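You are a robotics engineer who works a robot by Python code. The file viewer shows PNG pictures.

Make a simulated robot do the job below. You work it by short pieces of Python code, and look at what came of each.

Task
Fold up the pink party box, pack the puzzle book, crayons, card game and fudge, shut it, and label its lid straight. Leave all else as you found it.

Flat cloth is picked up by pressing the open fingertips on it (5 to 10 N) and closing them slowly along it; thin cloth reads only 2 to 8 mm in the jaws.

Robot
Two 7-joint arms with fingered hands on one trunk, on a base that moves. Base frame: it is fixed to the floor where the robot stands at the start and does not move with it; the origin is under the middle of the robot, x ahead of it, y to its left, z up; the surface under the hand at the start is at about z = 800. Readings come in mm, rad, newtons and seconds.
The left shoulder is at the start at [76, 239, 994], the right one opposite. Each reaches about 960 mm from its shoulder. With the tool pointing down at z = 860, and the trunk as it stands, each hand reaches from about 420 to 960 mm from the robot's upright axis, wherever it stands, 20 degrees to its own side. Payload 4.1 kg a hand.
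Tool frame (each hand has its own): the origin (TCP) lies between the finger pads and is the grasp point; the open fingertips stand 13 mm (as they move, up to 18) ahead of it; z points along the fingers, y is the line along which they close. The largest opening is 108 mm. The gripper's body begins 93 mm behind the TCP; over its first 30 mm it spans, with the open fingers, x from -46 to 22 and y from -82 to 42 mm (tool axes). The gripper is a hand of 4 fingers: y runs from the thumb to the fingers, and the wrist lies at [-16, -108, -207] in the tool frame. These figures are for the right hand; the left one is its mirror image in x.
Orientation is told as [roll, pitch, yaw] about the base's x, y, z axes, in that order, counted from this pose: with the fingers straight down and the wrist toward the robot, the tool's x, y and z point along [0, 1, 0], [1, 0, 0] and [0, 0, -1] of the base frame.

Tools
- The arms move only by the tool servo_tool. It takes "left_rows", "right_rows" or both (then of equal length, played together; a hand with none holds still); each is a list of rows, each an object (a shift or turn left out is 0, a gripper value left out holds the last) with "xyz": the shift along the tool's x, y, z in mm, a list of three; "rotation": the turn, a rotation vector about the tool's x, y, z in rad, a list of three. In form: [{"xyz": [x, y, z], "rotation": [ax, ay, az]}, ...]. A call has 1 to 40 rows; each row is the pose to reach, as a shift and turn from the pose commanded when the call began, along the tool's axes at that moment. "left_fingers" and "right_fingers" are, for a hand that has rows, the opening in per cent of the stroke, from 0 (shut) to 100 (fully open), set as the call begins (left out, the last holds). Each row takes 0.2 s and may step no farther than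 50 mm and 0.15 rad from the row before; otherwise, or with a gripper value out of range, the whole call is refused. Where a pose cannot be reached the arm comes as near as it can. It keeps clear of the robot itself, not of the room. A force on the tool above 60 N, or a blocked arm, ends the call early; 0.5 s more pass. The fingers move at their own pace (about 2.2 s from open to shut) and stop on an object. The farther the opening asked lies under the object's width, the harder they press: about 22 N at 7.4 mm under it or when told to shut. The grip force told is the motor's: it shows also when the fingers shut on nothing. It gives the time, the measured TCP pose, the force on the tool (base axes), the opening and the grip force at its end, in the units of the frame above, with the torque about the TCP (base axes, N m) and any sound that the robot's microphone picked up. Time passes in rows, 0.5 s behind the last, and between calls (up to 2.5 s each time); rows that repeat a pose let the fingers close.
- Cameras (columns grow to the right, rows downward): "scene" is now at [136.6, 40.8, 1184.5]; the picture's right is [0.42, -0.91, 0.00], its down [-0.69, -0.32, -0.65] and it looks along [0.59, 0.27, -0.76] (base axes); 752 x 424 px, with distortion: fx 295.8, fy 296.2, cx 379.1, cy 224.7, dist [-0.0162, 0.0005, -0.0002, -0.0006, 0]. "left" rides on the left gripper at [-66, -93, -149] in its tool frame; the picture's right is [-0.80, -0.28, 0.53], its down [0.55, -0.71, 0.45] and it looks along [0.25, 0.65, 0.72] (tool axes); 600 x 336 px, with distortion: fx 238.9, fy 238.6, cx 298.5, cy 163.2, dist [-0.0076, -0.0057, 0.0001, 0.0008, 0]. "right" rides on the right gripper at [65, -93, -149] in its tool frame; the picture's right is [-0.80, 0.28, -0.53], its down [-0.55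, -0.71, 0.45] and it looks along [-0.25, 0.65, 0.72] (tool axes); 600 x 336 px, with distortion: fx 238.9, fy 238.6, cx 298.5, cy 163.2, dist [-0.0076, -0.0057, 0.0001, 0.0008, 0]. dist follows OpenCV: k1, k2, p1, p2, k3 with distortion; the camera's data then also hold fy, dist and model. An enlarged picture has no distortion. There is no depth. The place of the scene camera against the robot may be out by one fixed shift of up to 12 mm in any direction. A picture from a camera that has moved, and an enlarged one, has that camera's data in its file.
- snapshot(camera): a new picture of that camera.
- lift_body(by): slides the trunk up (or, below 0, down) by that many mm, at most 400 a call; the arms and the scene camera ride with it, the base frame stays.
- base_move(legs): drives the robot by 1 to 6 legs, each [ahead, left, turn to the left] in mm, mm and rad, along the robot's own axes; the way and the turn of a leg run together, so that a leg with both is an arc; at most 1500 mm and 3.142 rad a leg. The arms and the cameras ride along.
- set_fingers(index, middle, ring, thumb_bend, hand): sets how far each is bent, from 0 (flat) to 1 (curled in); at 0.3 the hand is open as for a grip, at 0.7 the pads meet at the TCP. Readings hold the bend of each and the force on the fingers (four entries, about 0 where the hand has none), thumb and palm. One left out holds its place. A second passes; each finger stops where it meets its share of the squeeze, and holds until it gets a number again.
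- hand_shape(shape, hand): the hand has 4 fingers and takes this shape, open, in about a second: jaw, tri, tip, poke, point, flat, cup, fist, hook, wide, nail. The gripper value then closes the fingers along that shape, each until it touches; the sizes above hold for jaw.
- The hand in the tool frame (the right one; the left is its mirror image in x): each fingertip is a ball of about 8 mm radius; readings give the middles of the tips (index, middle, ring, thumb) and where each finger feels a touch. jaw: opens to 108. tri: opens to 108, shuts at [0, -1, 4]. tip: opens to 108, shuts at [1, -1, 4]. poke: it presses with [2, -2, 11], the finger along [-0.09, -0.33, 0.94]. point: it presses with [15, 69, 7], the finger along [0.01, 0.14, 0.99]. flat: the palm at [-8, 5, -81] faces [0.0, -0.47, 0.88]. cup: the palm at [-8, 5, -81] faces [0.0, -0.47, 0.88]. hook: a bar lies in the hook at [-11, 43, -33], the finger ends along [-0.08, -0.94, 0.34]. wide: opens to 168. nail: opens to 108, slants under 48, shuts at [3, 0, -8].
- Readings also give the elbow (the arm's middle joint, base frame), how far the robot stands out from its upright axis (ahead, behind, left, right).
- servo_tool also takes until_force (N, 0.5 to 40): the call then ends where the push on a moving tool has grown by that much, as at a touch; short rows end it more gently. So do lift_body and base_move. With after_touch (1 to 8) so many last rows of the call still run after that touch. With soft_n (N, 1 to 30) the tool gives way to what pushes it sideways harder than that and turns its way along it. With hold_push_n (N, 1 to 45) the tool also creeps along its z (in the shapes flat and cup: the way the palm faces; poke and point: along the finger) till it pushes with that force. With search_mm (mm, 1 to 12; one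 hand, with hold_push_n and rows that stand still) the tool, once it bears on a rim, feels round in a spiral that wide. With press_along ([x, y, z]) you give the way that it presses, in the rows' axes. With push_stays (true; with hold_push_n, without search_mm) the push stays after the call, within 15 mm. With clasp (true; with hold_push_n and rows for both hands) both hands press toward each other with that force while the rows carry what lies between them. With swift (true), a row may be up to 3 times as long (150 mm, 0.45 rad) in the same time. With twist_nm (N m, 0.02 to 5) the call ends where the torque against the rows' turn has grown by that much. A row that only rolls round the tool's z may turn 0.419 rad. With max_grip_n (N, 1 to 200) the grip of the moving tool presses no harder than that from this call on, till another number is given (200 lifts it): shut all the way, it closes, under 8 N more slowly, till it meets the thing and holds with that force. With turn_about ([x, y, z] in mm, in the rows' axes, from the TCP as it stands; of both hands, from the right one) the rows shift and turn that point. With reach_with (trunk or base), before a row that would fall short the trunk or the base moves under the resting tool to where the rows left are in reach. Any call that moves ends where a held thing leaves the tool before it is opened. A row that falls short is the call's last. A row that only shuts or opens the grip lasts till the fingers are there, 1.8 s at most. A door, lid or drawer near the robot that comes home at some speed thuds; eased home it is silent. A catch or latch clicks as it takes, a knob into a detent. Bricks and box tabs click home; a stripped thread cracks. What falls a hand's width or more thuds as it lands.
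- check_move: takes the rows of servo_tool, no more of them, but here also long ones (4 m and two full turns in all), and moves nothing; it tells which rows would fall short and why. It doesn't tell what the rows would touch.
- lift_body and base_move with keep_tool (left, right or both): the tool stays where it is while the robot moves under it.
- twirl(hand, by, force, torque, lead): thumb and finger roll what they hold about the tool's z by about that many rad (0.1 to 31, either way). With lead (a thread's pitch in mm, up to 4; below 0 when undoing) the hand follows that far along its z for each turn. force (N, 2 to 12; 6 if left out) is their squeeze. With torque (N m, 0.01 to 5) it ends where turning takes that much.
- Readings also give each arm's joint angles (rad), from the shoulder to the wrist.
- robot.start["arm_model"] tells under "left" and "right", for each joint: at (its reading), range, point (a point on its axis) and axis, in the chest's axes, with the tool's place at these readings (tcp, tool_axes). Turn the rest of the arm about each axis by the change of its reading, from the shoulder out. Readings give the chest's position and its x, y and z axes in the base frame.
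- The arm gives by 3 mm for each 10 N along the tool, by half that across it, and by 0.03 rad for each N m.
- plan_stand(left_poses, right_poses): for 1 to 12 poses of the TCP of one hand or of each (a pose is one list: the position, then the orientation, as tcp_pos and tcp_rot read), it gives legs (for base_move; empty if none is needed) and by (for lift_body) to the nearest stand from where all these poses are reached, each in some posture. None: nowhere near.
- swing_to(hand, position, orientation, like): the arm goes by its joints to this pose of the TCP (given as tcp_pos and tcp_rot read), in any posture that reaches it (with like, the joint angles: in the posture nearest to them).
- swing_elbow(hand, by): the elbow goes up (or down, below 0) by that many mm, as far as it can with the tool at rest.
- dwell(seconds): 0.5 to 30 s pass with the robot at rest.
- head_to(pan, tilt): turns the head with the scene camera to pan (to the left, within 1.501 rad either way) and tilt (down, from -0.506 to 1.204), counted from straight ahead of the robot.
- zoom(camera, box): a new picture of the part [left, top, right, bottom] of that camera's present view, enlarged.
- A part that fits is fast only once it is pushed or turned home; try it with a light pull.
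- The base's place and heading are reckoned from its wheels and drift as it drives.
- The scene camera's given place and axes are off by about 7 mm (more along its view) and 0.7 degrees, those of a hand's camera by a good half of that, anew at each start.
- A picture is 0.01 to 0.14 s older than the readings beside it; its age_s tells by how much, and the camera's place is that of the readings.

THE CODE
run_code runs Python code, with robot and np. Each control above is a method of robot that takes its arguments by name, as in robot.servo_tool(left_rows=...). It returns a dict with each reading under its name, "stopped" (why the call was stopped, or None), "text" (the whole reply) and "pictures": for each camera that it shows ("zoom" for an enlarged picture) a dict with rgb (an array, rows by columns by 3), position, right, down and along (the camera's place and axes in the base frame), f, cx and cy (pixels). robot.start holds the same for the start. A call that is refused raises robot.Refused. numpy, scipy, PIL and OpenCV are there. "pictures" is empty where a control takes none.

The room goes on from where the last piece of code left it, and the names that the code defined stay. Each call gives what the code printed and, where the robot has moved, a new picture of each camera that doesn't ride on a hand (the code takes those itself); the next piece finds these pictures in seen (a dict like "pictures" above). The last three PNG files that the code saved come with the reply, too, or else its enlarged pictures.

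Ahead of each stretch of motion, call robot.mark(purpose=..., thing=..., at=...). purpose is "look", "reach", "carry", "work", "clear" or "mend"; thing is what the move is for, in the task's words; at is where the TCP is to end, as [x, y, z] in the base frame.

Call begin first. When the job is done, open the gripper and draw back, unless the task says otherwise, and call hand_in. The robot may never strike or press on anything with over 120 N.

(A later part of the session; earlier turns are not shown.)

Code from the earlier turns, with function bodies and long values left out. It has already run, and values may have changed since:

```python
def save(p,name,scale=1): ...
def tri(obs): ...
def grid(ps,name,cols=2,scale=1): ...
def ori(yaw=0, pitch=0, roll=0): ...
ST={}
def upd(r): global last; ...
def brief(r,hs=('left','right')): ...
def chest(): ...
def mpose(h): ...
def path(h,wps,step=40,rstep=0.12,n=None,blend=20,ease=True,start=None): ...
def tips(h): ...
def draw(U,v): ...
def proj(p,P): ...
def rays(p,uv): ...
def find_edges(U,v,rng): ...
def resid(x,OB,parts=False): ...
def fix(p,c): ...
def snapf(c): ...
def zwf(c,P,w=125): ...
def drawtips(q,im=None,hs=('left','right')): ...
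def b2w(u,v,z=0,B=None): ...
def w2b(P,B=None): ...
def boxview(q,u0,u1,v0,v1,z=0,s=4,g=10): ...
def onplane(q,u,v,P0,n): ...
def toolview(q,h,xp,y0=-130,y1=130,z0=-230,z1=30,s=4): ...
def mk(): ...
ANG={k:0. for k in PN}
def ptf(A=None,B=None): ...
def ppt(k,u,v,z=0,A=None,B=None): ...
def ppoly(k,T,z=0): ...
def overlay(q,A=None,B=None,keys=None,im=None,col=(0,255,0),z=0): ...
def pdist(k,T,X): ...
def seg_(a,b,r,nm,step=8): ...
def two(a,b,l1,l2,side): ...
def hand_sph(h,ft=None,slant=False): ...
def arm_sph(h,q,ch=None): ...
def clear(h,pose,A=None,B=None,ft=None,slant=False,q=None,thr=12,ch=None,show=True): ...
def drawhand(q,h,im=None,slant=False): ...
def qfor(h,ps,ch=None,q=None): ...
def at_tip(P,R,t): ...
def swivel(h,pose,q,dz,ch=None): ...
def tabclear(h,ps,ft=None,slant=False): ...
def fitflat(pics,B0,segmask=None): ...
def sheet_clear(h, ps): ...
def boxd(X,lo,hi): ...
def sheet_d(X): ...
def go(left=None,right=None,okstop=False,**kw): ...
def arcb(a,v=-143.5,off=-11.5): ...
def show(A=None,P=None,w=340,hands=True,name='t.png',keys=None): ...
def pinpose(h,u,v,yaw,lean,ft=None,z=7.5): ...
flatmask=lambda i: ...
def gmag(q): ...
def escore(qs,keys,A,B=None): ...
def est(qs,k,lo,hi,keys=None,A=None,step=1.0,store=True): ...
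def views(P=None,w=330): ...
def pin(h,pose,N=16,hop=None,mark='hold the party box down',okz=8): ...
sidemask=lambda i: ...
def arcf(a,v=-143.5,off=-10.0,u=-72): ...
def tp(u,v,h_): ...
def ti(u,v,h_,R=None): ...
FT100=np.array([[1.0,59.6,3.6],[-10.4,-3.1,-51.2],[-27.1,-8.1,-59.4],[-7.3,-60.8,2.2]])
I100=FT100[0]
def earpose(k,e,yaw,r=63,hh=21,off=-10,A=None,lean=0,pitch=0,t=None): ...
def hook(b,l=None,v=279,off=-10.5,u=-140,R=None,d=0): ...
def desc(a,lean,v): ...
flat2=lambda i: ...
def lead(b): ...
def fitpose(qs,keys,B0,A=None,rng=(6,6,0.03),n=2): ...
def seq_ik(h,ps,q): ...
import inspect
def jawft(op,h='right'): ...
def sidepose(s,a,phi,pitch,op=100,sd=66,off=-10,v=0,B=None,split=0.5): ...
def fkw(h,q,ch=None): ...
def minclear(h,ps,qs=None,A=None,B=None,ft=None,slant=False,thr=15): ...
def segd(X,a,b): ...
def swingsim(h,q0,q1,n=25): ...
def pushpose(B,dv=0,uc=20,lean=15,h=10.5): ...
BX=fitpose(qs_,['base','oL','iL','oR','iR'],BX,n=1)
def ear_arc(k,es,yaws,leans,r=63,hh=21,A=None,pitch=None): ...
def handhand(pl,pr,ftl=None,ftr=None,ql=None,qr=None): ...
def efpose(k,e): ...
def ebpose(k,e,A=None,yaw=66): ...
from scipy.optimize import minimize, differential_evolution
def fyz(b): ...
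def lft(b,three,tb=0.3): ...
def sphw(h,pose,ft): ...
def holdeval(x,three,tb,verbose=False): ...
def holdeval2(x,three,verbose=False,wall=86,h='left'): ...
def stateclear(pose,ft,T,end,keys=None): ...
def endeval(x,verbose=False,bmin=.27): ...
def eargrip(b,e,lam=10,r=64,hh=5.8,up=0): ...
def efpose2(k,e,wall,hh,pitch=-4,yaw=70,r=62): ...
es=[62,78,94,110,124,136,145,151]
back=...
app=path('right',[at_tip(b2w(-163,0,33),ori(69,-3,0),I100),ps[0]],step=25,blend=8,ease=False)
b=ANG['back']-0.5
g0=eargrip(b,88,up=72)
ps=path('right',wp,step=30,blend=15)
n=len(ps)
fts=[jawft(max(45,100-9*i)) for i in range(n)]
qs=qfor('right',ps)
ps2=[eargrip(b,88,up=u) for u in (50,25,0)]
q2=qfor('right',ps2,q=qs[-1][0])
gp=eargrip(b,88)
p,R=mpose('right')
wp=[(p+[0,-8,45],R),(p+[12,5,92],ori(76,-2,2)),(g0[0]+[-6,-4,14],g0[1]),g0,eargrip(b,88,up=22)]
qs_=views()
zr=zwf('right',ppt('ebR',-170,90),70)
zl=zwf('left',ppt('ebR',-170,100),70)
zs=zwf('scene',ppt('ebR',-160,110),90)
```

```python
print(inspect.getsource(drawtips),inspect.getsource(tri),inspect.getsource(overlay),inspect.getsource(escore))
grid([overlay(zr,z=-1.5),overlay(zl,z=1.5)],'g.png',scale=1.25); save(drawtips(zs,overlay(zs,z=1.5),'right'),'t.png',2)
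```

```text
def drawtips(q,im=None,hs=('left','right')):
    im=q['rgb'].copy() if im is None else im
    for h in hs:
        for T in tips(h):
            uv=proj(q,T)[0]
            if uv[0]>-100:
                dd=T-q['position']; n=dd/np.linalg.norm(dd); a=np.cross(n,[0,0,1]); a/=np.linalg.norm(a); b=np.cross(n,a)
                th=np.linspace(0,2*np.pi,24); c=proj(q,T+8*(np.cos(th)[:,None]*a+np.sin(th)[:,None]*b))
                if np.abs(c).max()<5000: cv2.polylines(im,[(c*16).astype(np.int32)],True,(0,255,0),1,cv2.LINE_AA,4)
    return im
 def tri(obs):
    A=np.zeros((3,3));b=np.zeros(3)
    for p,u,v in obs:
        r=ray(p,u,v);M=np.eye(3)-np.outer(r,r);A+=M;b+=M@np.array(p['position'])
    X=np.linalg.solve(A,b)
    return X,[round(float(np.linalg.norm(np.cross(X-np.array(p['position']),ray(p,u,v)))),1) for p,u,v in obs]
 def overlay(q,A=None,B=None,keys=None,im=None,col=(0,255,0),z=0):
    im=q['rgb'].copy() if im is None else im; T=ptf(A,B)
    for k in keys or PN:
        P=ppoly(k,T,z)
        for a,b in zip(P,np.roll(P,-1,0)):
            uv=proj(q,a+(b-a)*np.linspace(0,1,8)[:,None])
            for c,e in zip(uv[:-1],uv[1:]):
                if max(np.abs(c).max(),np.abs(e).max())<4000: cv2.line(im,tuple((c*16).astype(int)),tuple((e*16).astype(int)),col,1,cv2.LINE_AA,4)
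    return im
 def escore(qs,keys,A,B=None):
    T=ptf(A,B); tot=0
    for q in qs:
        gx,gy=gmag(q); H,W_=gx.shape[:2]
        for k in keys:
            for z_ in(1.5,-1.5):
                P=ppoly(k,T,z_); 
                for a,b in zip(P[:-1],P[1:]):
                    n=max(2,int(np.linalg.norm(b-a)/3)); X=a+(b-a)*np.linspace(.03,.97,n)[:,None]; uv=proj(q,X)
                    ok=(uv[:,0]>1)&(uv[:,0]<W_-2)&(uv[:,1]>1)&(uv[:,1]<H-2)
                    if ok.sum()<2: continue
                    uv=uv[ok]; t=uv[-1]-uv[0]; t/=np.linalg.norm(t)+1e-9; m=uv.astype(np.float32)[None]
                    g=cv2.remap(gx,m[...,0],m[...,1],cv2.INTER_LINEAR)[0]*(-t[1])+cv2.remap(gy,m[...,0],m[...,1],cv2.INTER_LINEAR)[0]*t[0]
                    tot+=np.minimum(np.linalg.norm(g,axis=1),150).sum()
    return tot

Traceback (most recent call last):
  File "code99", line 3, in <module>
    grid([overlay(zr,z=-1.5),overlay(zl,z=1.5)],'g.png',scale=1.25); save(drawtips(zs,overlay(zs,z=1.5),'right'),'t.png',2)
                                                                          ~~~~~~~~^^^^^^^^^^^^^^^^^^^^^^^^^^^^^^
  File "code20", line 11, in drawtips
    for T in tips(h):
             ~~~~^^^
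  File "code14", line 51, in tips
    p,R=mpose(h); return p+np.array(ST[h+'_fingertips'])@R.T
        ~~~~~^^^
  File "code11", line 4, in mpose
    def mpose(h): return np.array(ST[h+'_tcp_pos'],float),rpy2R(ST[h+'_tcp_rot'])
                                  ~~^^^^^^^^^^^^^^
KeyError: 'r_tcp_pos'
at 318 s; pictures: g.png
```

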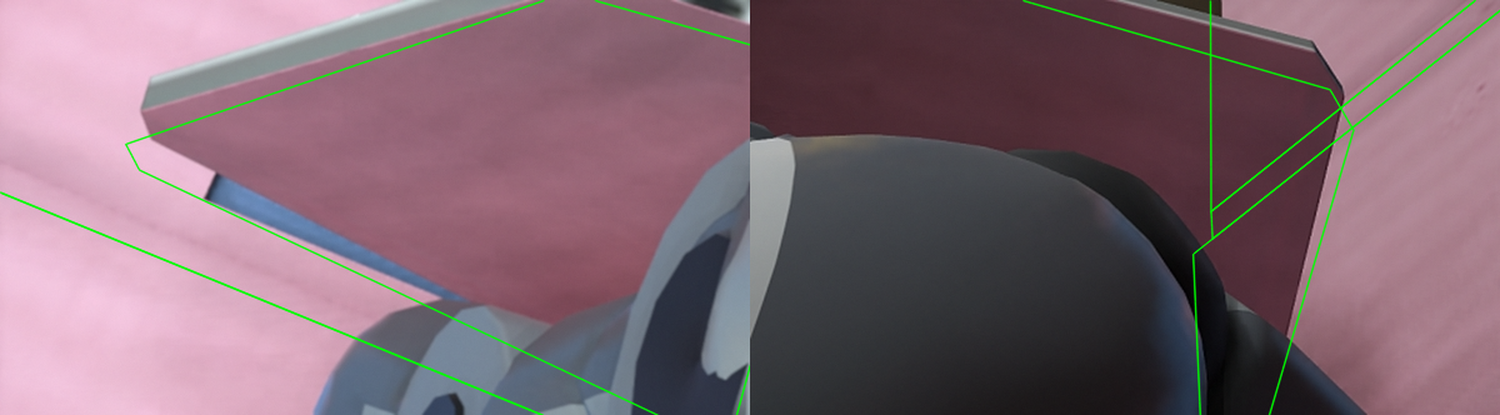

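```python
C1,e1=tri([(zr,121,62),(zl,451,40),(zs,413,324)]); C2,e2=tri([(zl,474,78),(zs,409,337)]); C2o,e3=tri([(zr,122,111),(zs,421,338)])
print(w2b(C1),e1,w2b(C2),e2,w2b(C2o),e3)
for bb in (57,58,59,60):
    A={'back':bb,'ebR':80}; print(bb,w2b(ppt('ebR',-189.6,83.5,1.5,A)),w2b(ppt('ebR',-186,80,1.5,A)),w2b(ppt('ebR',-186,80,-1.5,A)))
save(drawtips(zs,overlay(zs,z=1.5),['right']),'t.png',2)
print([w2b(t).round(1) for t in tips('right')])
```

```text
[-127.96   17.1    43.88] [1.7, 1.0, 0.8] [-128.6    18.12   38.16] [0.3, 0.3] [-130.41   19.33   38.42] [1.5, 1.5]
57 [-128.38   20.47   43.12] [-127.75   21.54   38.26] [-130.71   21.97   37.97]
58 [-128.38   19.7    42.14] [-127.75   20.85   37.29] [-130.71   21.29   37.01]
59 [-128.38   18.95   41.13] [-127.75   20.18   36.31] [-130.71   20.63   36.04]
60 [-128.38   18.21   40.12] [-127.75   19.53   35.32] [-130.71   19.98   35.06]
[array([-84.6,  33.4,  57.3]), array([-84.5,  50.6,  50.2]), array([-82.4,  69.6,  46.8]), array([-148. ,   47.2,   52.7])]
at 318 s; pictures: t.png
```

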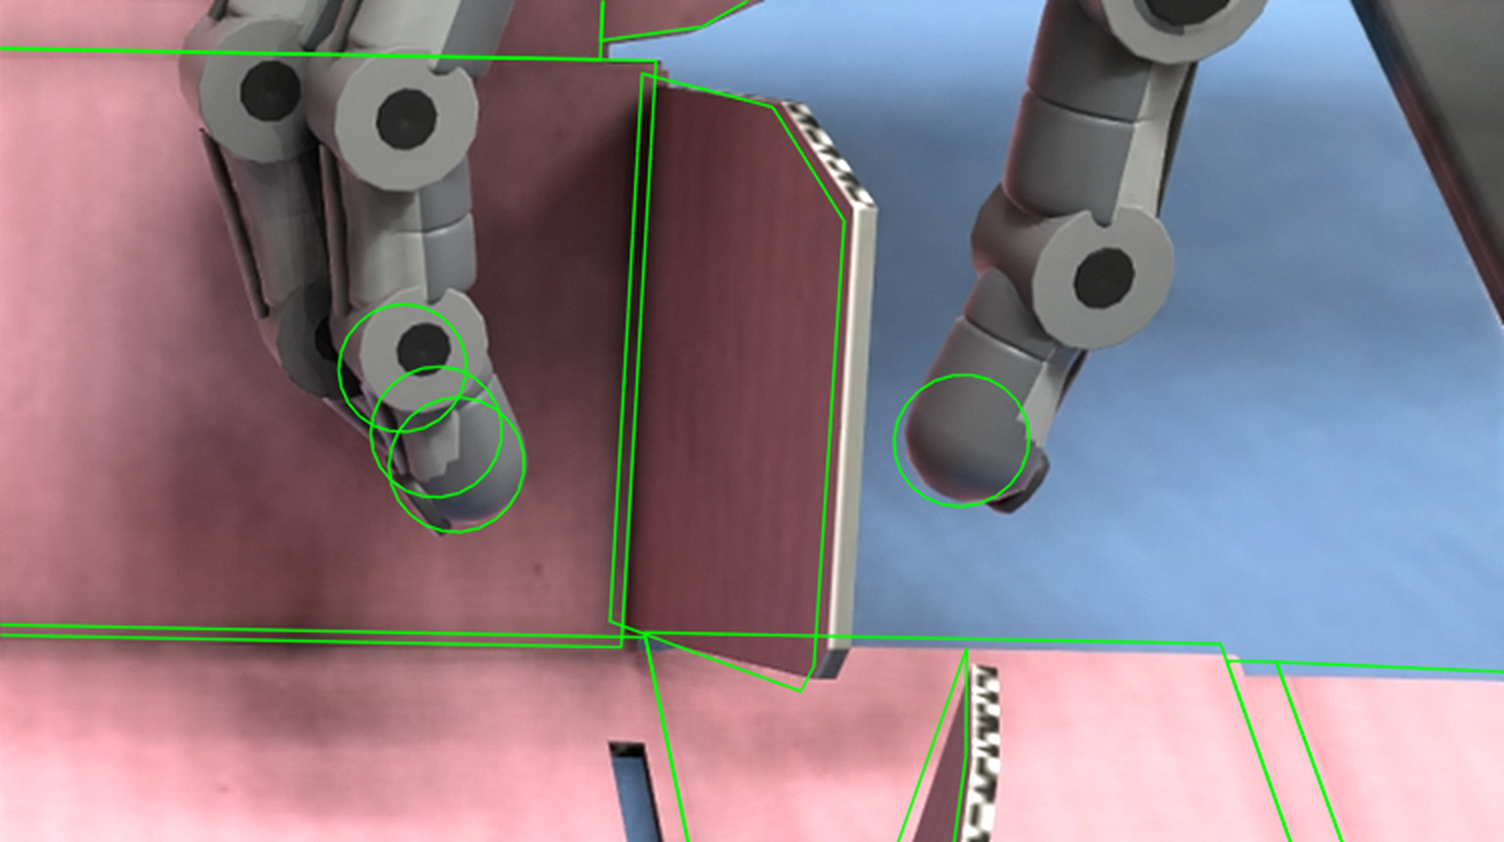

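```python
qs_=views(); zA=zwf('scene',b2w(200,0,0),130); zB=zwf('scene',b2w(-200,0,0),130)
def fitall(qs,keys,free,B0=None,A0=None,maxfev=260,fixB=False,store=True):
    global BX
    B0=np.array(BX if B0 is None else B0,float); A0={k:(A0 or {}).get(k,ANG[k]) for k in free}; nb=0 if fixB else 3
    def un(y): return (B0 if fixB else B0+y[:3]*[1,1,0.005]),{k:A0[k]+y[nb+i]*1.5 for i,k in enumerate(free)}
    f=lambda y:-escore(qs,keys,un(y)[1],un(y)[0]); n=nb+len(free)
    s=minimize(f,np.zeros(n),method='Nelder-Mead',options=dict(initial_simplex=np.vstack([np.zeros(n),np.eye(n)*1.5]),xatol=.1,fatol=20,maxfev=maxfev))
    B,A=un(s.x); print('B',B[:2],round(np.degrees(B[2]),2),{k:round(float(v),1) for k,v in A.items()},'gain',round(s.fun/f(np.zeros(n)),3))
    if store: BX=B; ANG.update({k:float(v) for k,v in A.items()})
    return B,A
B1=fitpose([zA,zB,qs_[1],qs_[2]],['oL','iL','oR','iR'],BX+[-2,-1,0],n=2)
fitall([zA,zB,zs,zr,zl,qs_[1],qs_[2]],['oL','iL','oR','iR','ebR','ebL','efR','efL'],['back','ebR','front','efR'],B0=B1,A0={'back':57,'ebR':80})
grid([overlay(zA,z=1.5),overlay(zB,z=1.5),overlay(zr,z=-1.5),overlay(zl,z=1.5)],'g.png',scale=1.0)
A={}; print(w2b(C1),w2b(ppt('ebR',-189.6,83.5,1.5)),w2b(C2),w2b(ppt('ebR',-186,80,1.5)))
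```

```text
pose [283.7  -54.92] -1.44
B [283.67 -54.7 ] -1.46 {'back': 57.9, 'ebR': 80.4, 'front': 77.0, 'efR': 76.7} gain 1.087
[-127.11   19.68   43.88] [-127.82   19.7    42.28] [-127.76   20.71   38.16] [-127.22   20.85   37.43]
at 318 s; pictures: g.png
```

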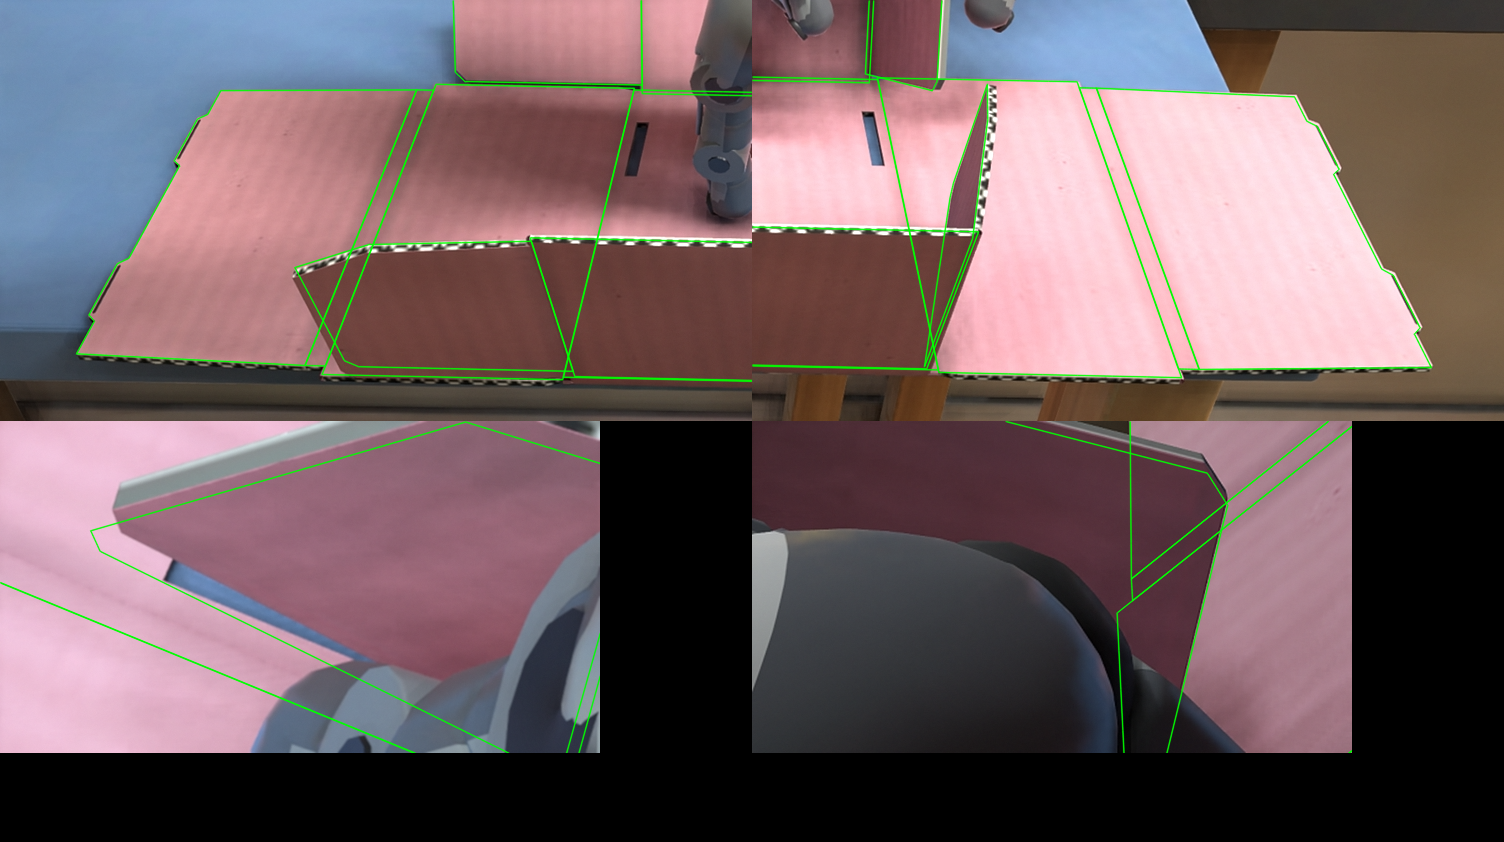

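```python
ANG['back']=57.3; LAM=12; HH=7.0
gp=eargrip(57.3,86,lam=LAM,hh=HH)
ps=path('right',[gp],step=8,ease=True,blend=0); minclear('right',ps,ft=jawft(45),thr=15)
r=go(right=ps,quiet=True)
r=go(right=[gp]*2,rf=0)
print(ST['right_fingertips'],ST['right_bend'])
Re,te=ptf({'ebR':86})['ebR']; print([((t-te)@Re+[-76.7,117.3,0]).round(1) for t in tips('right')])
zs=zwf('scene',ppt('ebR',-160,110),90); zl=zwf('left',ppt('ebR',-170,100),90); zr=zwf('right',ppt('ebR',-170,90),90)
save(drawtips(zs,overlay(zs,{'ebR':86},z=1.5),['right']),'t.png',1.5); grid([overlay(zr,{'ebR':86},z=-1.5),overlay(zl,{'ebR':86},z=1.5)],'g.png',scale=1.25)
```

```text
right [(12.7, 'ebR', 'thumb_tip', 0), (14.3, 'ebR', 'thumb', 0)]
t=320.0 stopped=None
 right: p=[ 316.  -178.4  842.5] rpy=[20.2 -2.4 92.2] F=[0.2, 0.8, 0.0] M=[0.01, 0.03, -0.02] w=29.9 g=0.0 ff=[0.0, 0.0, 0.0, 0.1, 0.0, 0.1]
  >left_touch: [[-1.2, 46.9, 11.7], -, -, [2.2, -53.9, 12.7]]
[[8.9, 21.1, 5.3], [-10.8, 24.0, 5.2], [-28.2, 22.5, 1.9], [-1.6, -25.0, 3.9]] [0.6, 0.57, 0.6, 0.58]
[array([  4.7, -64.5,  19.5]), array([  9.1, -45.3,  22.5]), array([ 16. , -29. ,  21.1]), array([  8.3, -54.3, -26.6])]
at 321 s; pictures: scene, t.png, g.png
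```

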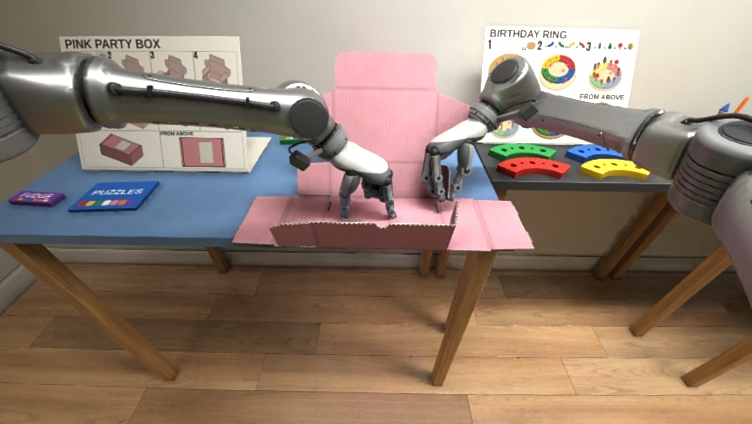

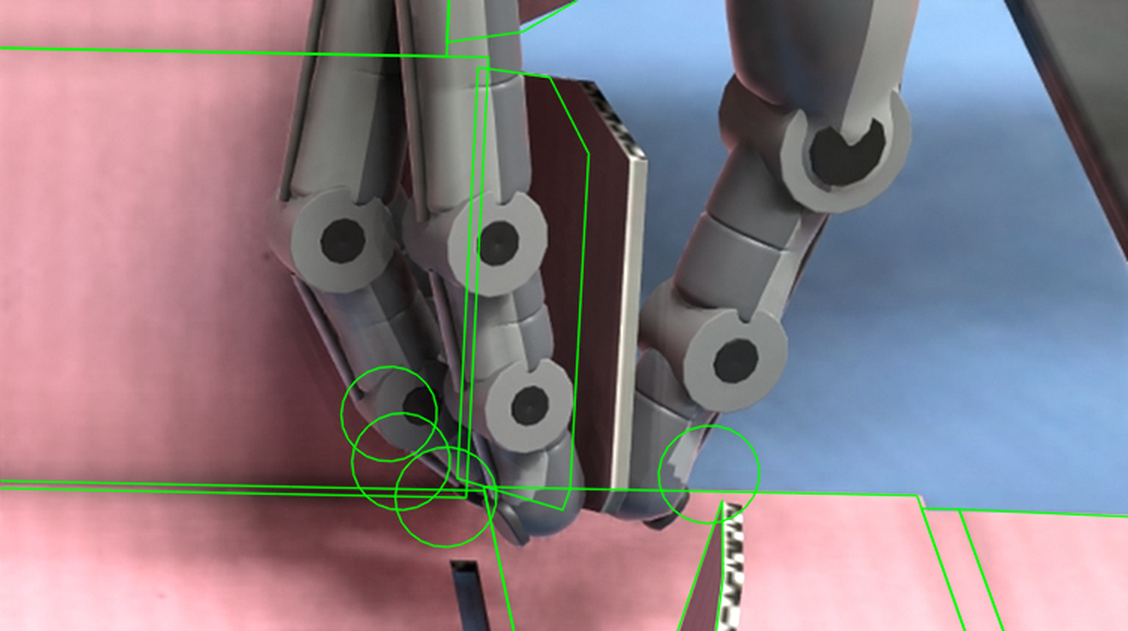

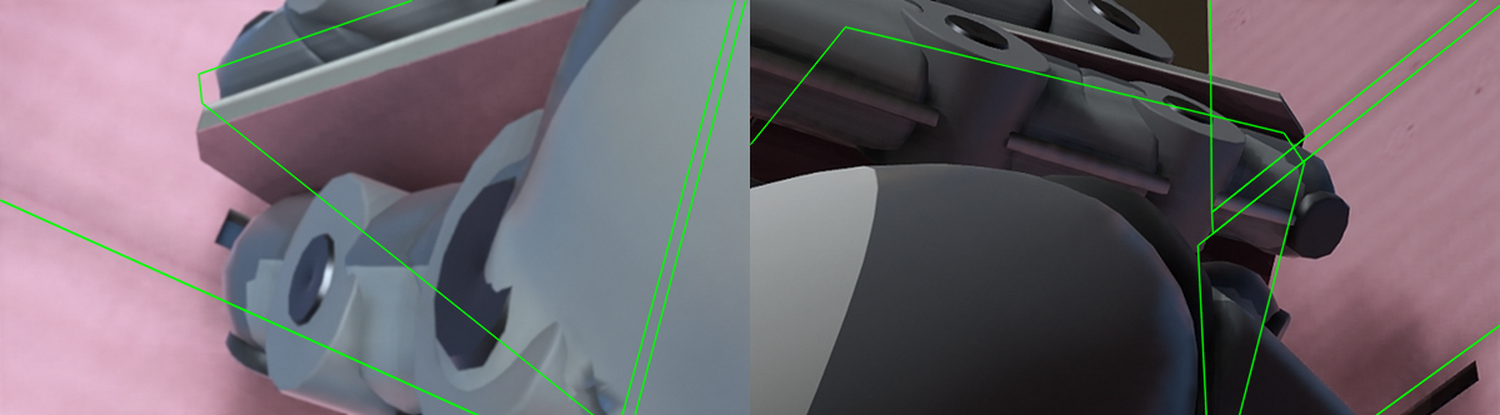

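```python
r=upd(robot.dwell(seconds=0.5)); brief(r); print(ST['right_fingertips'],ST['right_bend'])
zs=zwf('scene',ppt('ebR',-160,110),90); zl=zwf('left',ppt('ebR',-170,100),90); zr=zwf('right',ppt('ebR',-170,90),90)
e=est([zs,zr,zl],'ebR',76,92,store=False)
Re,te=ptf({'ebR':e})['ebR']; print([((t-te)@Re+[-76.7,117.3,0]).round(1) for t in tips('right')])
save(drawtips(zs,overlay(zs,{'ebR':e},z=1.5),['right']),'t.png',1.5); grid([overlay(zr,{'ebR':e},z=-1.5),overlay(zl,{'ebR':e},z=1.5)],'g.png',scale=1.25)
```

```text
t=321.4 stopped=None
 left: p=[288.4 -27.7 816. ] rpy=[  0.3   0.1 -86.1] F=[-0.3, -2.5, 17.8] M=[0.14, -0.02, -0.03] w=98.9 g=5.6 ff=[7.5, 0.0, 0.0, 0.1, 9.8, 0.0]
 right: p=[ 317.4 -177.4  841.8] rpy=[20.2 -2.5 92.4] F=[-0.4, 2.2, 0.0] M=[0.06, 0.02, 0.11] w=0.9 g=22.1 ff=[12.0, 4.0, 4.0, 0.1, 18.1, 0.1]
  >left_mean force: [-0.38, -2.43, 17.02]
  >left_touch: [[-1.6, 47.1, 12.3], -, -, [1.7, -54.2, 12.6]]
  >right_mean force: [0.06, 1.43, 0.17]
  >right_touch: [[5.2, -0.3, 3.6], [-11.1, -0.5, 3.2], [-28.4, 1.5, 1.2], [1.7, -3.2, 2.4]]
[[6.2, 3.6, 4.0], [-10.9, 6.2, 3.2], [-28.5, 5.9, 0.6], [1.2, -9.3, 2.1]] [0.71, 0.71, 0.7, 0.68]
ebR 82.75 peak/median 1.63
[array([  6.7, -60.2,   6.3]), array([ 11.2, -43.6,   8.2]), array([ 17.5, -27. ,   7.1]), array([  9.7, -56.3,  -6.8])]
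at 321 s; pictures: scene, t.png, g.png
```

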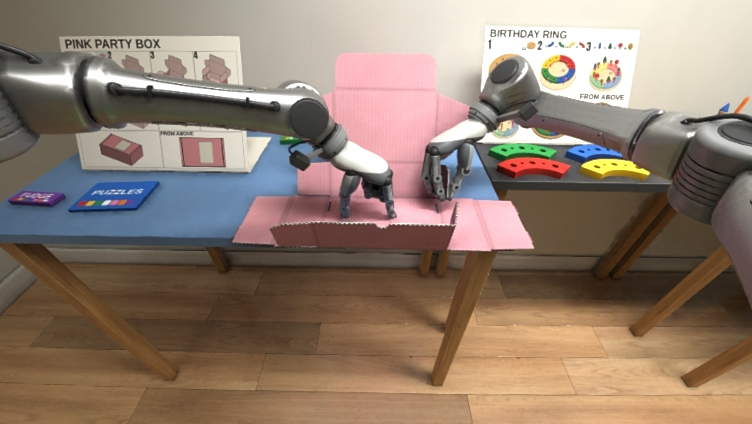

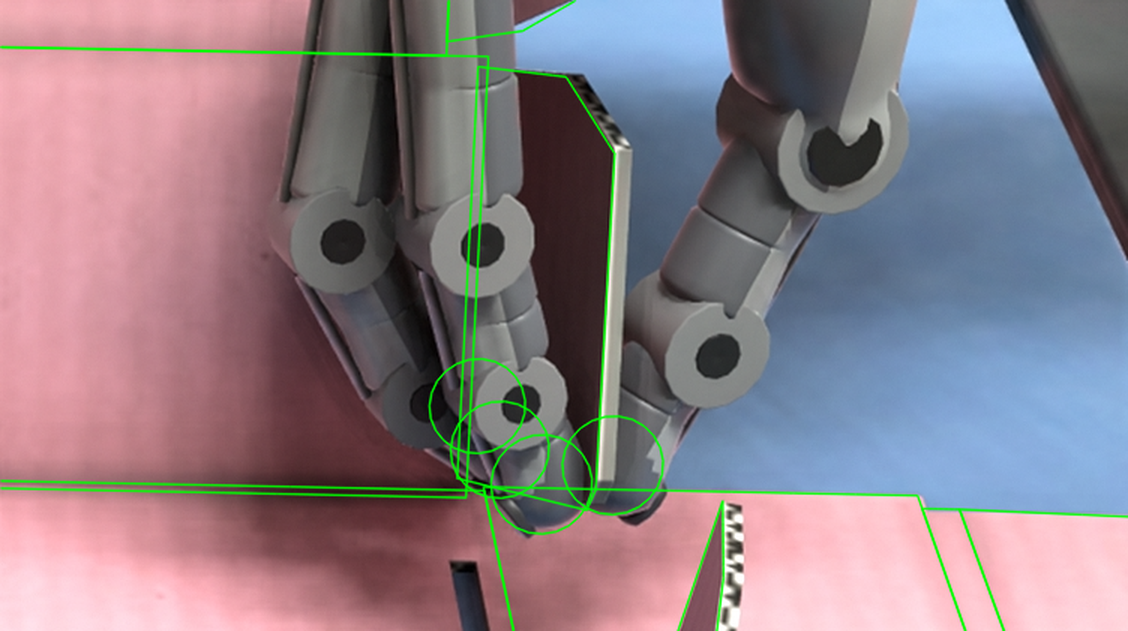

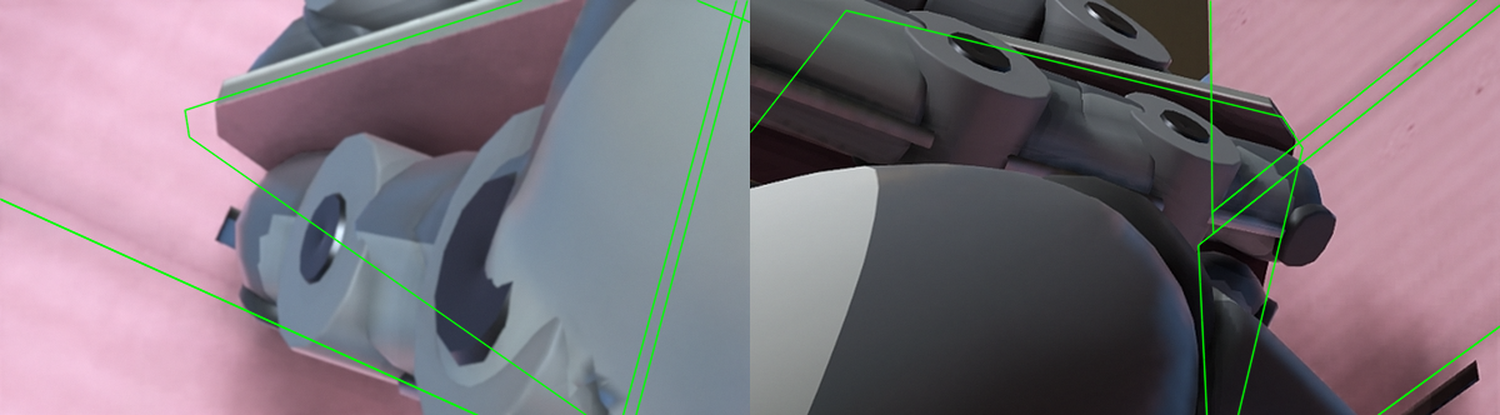

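```python
b0,e0=56.6,83.0; P0=mpose('right')
def carry_ear(b,e):
    Ra,ta=ptf({'back':b0,'ebR':e0})['ebR']; Rb,tb=ptf({'back':b,'ebR':e})['ebR']; M=Rb@Ra.T
    return (M@(P0[0]-ta)+tb,M@P0[1])
ts=np.linspace(0,1,9)[1:]; ts=ts-0.15*np.sin(2*np.pi*ts)/(2*np.pi)
ps=[carry_ear(b0+(81-b0)*t,e0+(108-e0)*t) for t in ts]
ft=np.array(ST['right_fingertips']); pe_=carry_ear(86.2,108); print([w2b(pe_[0]+pe_[1]@t).round(1) for t in ft])
print(handhand(mpose('left'),pe_)); qL=np.array(ST['left_joint angles']); clear('left',mpose('left'),A={'back':87,'lid':4},q=qL,thr=25)
robot.mark(purpose='work',thing='stand the back wall of the pink party box up by its ear',at=list(map(float,pe_[0])))
r=go(right=ps,minc=0)
r=go(right=[carry_ear(b,108) for b in np.linspace(82.5,90,6)],until_force=3)
print([w2b(t).round(1) for t in tips('right')],ST['left_contact_force'])
qs_=views(); est(qs_,'back',78,94,keys=['back','ebL']); est(qs_,'lid',-10,12,keys=['lid','dL','dR','tuck']); est(qs_,'ebR',100,115); show()
```

```text
[array([-92.9,  21.8,   8.1]), array([-96.2,  38.4,  11.7]), array([-102.2,   54.2,   17.2]), array([-106.5,   21.6,   11.2])]
(30.8, 'middle', 'index')
    [(-2.7, 'base', 'index_tip'), (-0.1, 'base', 'thumb_tip'), (0.3, 'table', 'index_tip'), (2.9, 'table', 'thumb_tip'), (13.6, 'base', 'index'), (16.6, 'table', 'index'), (22.4, 'lid', 'palm')]
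t=323.6 stopped=None
 right: p=[ 309.7 -152.4  820.9] rpy=[-4.6  3.4 68.3] F=[0.4, 2.0, -0.1] M=[0.03, 0.04, 0.1] w=0.0 g=22.3 ff=[12.5, 3.7, 3.8, 0.0, 18.2, 0.1]
  >left_touch: [[-0.6, 46.2, 11.8], -, -, [2.2, -54.2, 11.7]]
  >right_touch: [[3.9, -1.9, 3.6], [-11.8, 0.4, 2.9], [-27.6, 0.1, 0.6], [0.9, -4.3, 1.7]]
t=324.7 stopped=stopped in row 3 (right hand): the force on the tool changed by as much as was asked; the commanded pose now lies on the row's line, as far along as the tool got
 right: p=[ 307.5 -151.9  820.9] rpy=[-5.7  2.8 68.6] F=[0.0, 1.2, 0.2] M=[0.04, 0.05, 0.14] w=0.0 g=22.4 ff=[8.5, 4.5, 4.3, 0.0, 15.8, 0.1]
  >left_touch: [[-1.5, 47.6, 11.5], -, -, [2.6, -54.0, 11.9]]
  >right_touch: [[9.0, -0.2, 5.0], [-10.0, 0.0, 4.6], [-28.0, 1.1, 0.3], [1.7, -2.2, 2.2]]
[array([-89.4,  19.5,  11.4]), array([-94.1,  38.4,  14.4]), array([-99.9,  53.5,  19.4]), array([-105.1,   22.2,   15.6])] [-0.9, -1.9, 17.8]
back 82.25 peak/median 1.12
lid -0.75 peak/median 1.11
ebR 109.0 peak/median 1.11
at 325 s; pictures: scene, t.png, g.png
```

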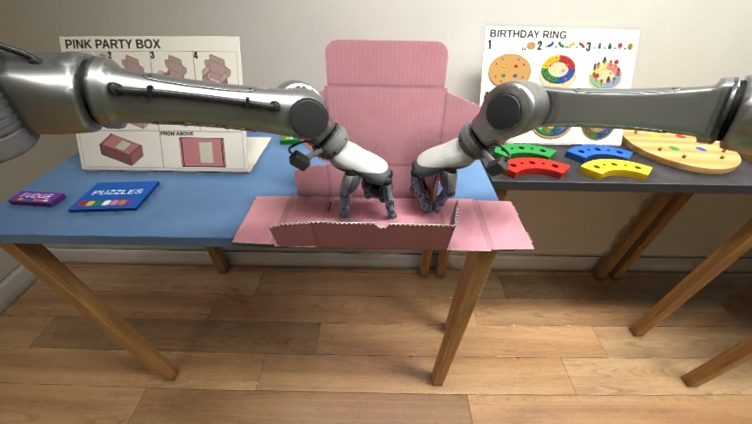

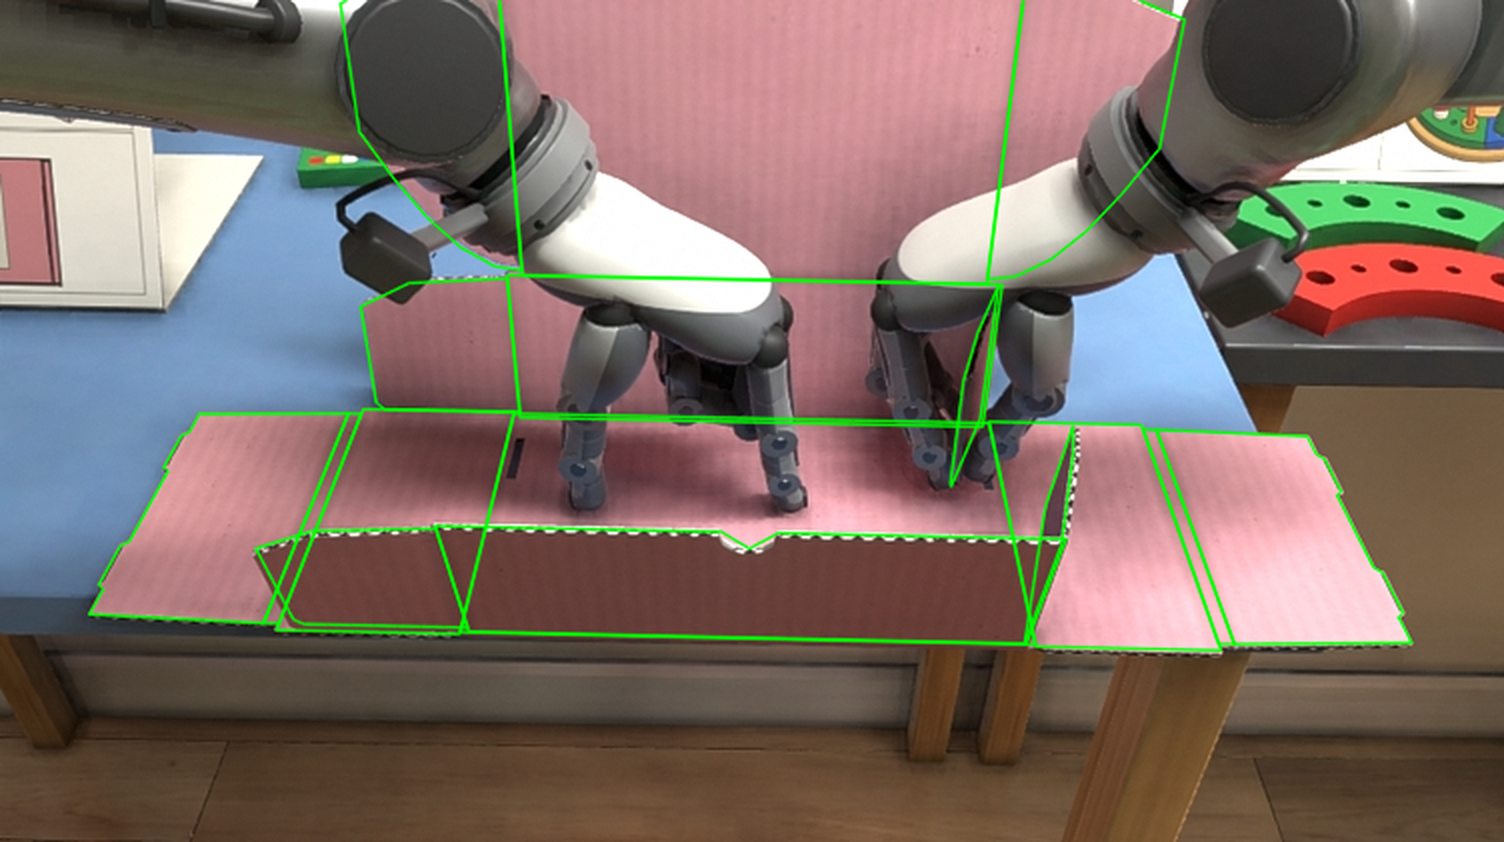

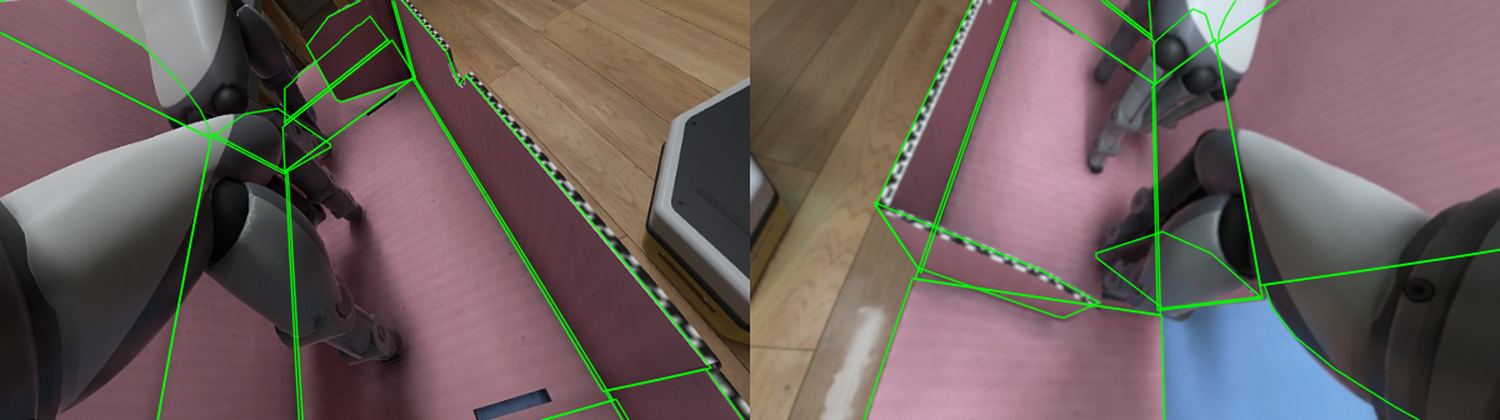

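```python
robot.mark(purpose='work',thing='hold the pink party box down and its back wall upright',at=list(map(float,carry_ear(86,108)[0])))
pz=carry_ear(85.5,108)
r=go(right=[carry_ear(84,108)]+[pz]*5,hold_push_n=20,push_stays=True,press_along=[float(v) for v in mpose('right')[1].T@[0,0,-1.]])
print([w2b(t).round(1) for t in tips('right')],ST['left_contact_force'],ST['right_fingertips'])
qs_=views(); zA=zwf('scene',b2w(170,60,60),110); zT=zwf('scene',b2w(0,80,220),200)
fitall([zA,zT,qs_[1],qs_[2]],['back','ebL','lid','dL','dR','tuck'],['back','lid','ebL','dL'],A0={'back':86,'lid':0},fixB=True)
grid([overlay(zA,z=1.5),overlay(zT,z=1.5),overlay(qs_[1],z=1.5),overlay(qs_[2],z=1.5)],'g.png')
```

```text
t=326.4 stopped=None
 right: p=[ 307.9 -150.8  816. ] rpy=[-9.2  1.  67.8] F=[-1.3, 2.6, 19.5] M=[0.11, 0.05, -0.07] w=0.0 g=21.8 ff=[32.7, 3.8, 2.9, 0.0, 23.5, 0.1]
  >left_mean force: [1.66, -2.91, 17.54]
  >left_touch: [[-0.9, 46.7, 11.3], -, -, [1.9, -54.2, 12.1]]
  >right_mean force: [-1.56, 3.01, 19.63]
  >right_touch: [[11.3, 0.4, 7.9], [-10.8, -0.6, 3.2], [-28.6, 0.0, 0.3], [1.5, -4.9, 2.4]]
[array([-91.1,  19.9,   6.4]), array([-95.9,  38.1,  11.2]), array([-101.1,   53.9,   16.5]), array([-105.4,   23.7,    8.7])] [0.5, -2.6, 18.0] [[8.7, 1.8, 4.7], [-10.5, 3.6, 2.9], [-27.8, 4.3, 0.4], [-0.1, -10.3, 4.0]]
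B [283.67 -54.7 ] -1.46 {'back': 85.6, 'lid': 2.7, 'ebL': 0.6, 'dL': -0.0} gain 1.164
at 326 s; pictures: scene, g.png
```

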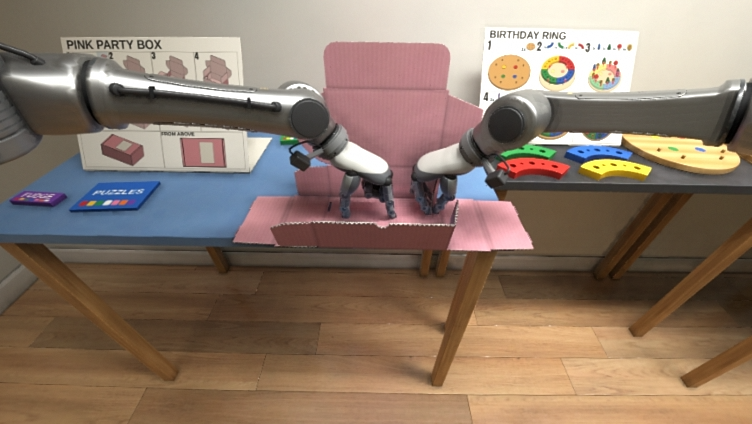

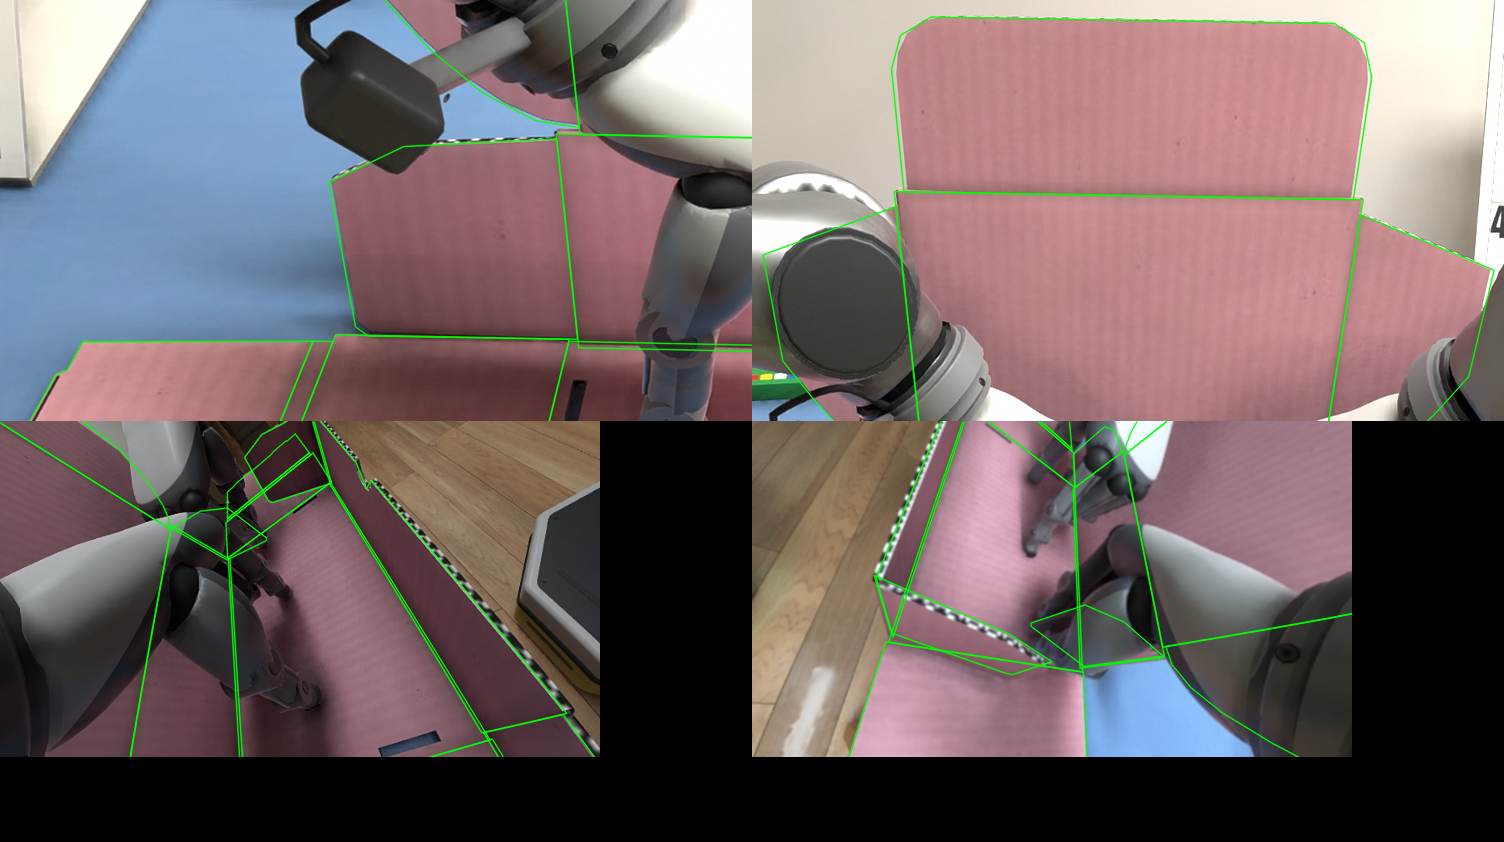

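```python
IL=I100*[-1,1,1]; FTL=FT100*[-1,1,1]
def ebpose2(k,e,hh=24,yaw=68,r=62):
    s=1 if k[-1]=='R' else -1
    return earpose(k,e,s*yaw,r=r,hh=hh,lean=s*np.interp(e,[0,45,90,140],[10,6,0,-4]),pitch=np.interp(e,[20,80],[0,-4]))
esb=[-11,0,15,30,45,60,75,90,105,119,131,141,148,152]
pb=[ebpose2('ebL',e) for e in esb]
for e,p in list(zip(esb,pb))[::2]: print(e,w2b(p[0]+p[1]@IL).round(),end=' '); clear('left',p,A={'ebL':max(e,0)},ft=FTL,thr=10)
p,R=mpose('left')
appb=path('left',[(p+[0,6,22],R),at_tip(b2w(170,12,30),ori(-74),IL),at_tip(b2w(212,50,30),ori(-70,0,-6),IL),at_tip(b2w(211,104,28),pb[0][1],IL),(pb[0][0]+[2,0,3],pb[0][1])],step=32,blend=10)
qs=qfor('left',appb+pb); print(len(appb),min(k[3] for k in qs),max(k[1] for k in qs),qs[len(appb)][0],qs[-1][0],qs[len(appb)][2])
minclear('left',appb,[k[0] for k in qs],ft=FTL,thr=20); print(handhand(appb[0],mpose('right'),ftl=FTL),handhand(pb[-1],mpose('right'),ftl=FTL,ql=qs[-1][0],qr=ST['right_joint angles']))
```

```text
-11 [176. 100.  21.]     [(5.5, 'ebL', 'index')]
15 [180.  72.  23.]     [(-3.3, 'ebL', 'index'), (-0.6, 'ebL', 'index_tip')]
45 [168.  42.  25.]     [(-0.9, 'ebL', 'index'), (-0.2, 'ebL', 'index_tip')]
75 [143.  21.  27.]     [(0.2, 'ebL', 'index'), (0.2, 'ebL', 'index_tip')]
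105 [111.  16.  27.]     [(0.2, 'ebL', 'index_tip'), (2.0, 'ebL', 'index')]
131 [84. 25. 26.]     [(0.2, 'ebL', 'index_tip'), (3.6, 'ebL', 'index')]
148 [70. 37. 26.]     [(0.2, 'ebL', 'index_tip'), (4.4, 'ebL', 'index')]
14 0.4017800622797125 0.0008788389635067514 [ 1.55  1.1  -1.47  1.44  2.31 -1.03 -0.65] [ 1.73  1.16 -1.72  2.04  1.73 -0.51 -0.03] [  61.94  421.77 1084.  ]
   left [(8.7, 'ebL', 'index', 13), (13.3, 'ebL', 'index_tip', 13), (17.4, 'iL', 'thumb_tip', 13), (18.2, 'table', 'thumb_tip', 13), (18.5, 'table', 'index_tip', 13), (18.9, 'base', 'index_tip', 0)]
(30.2, 'index', 'index') (116.2, 'index', 'index')
at 326 s; pictures: none, as the robot has not moved
```

```python
print(sheet_clear('left',appb+pb))
robot.mark(purpose='reach',thing='pink party box: left back ear',at=list(map(float,pb[0][0])))
r=go(left=appb,lf=100,minc=-1); print(w2b(tips('left')[0]).round(1),ST['right_contact_force'])
backb=[ebpose2('ebL',e) for e in (152,141,126,110,95,80,66)]
robot.mark(purpose='work',thing='fold the left back ear of the pink party box in',at=list(map(float,pb[-1][0])))
r=go(left=pb+backb); print(ST['right_contact_force'],ST['right_finger forces'],ST['right_fingertips'])
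qs_=views(); zA=zwf('scene',b2w(170,0,30),150)
BX=fitpose([qs_[0],zA],['oL','iL','oR','iR'],BX,n=1)
est(qs_+[zA],'ebL',60,100); est(qs_,'back',78,94,keys=['back','lid','dL','dR','tuck']); est(qs_,'front',65,90,keys=['front','efL']); show()
```

```text
89.95856619063672
t=330.4 stopped=None
 left: p=[369.7 175.5 817.1] rpy=[-10.4   0.2 -68. ] F=[-0.1, 0.1, -0.4] M=[0.0, 0.01, -0.01] w=106.0 g=0.2 ff=[0.1, 0.0, 0.1, 0.1, 0.0, 0.0]
  >right_touch: [[10.8, 0.4, 7.0], [-11.3, -1.7, 1.7], [-27.9, -0.9, -0.3], [1.4, -4.9, 3.6]]
[175.8 104.5  10.5] [-2.0, 1.2, 19.4]
t=335.1 stopped=None
 left: p=[292.6 153.  833.2] rpy=[ -3.3  -3.3 -67.8] F=[0.0, -0.9, -0.3] M=[0.03, 0.01, 0.0] w=100.6 g=0.1 ff=[0.1, 0.1, 0.0, 0.0, 0.0, 0.1]
  >right_touch: [[10.4, 0.3, 7.3], [-12.1, -1.9, 1.8], [-28.2, -0.9, 0.0], [1.6, -4.8, 2.6]]
[-0.4, 1.4, 19.2] [33.3, 3.5, 2.8, 0.0, 23.3, 0.0] [[9.1, 1.9, 2.7], [-9.7, 3.7, 1.6], [-27.8, 4.3, 0.4], [-0.1, -10.3, 4.0]]
pose [284.26 -54.31] -1.53
ebL 78.5 peak/median 1.67
back 86.0 peak/median 1.34
front 77.25 peak/median 2.15
at 343 s; pictures: scene, t.png, g.png
```

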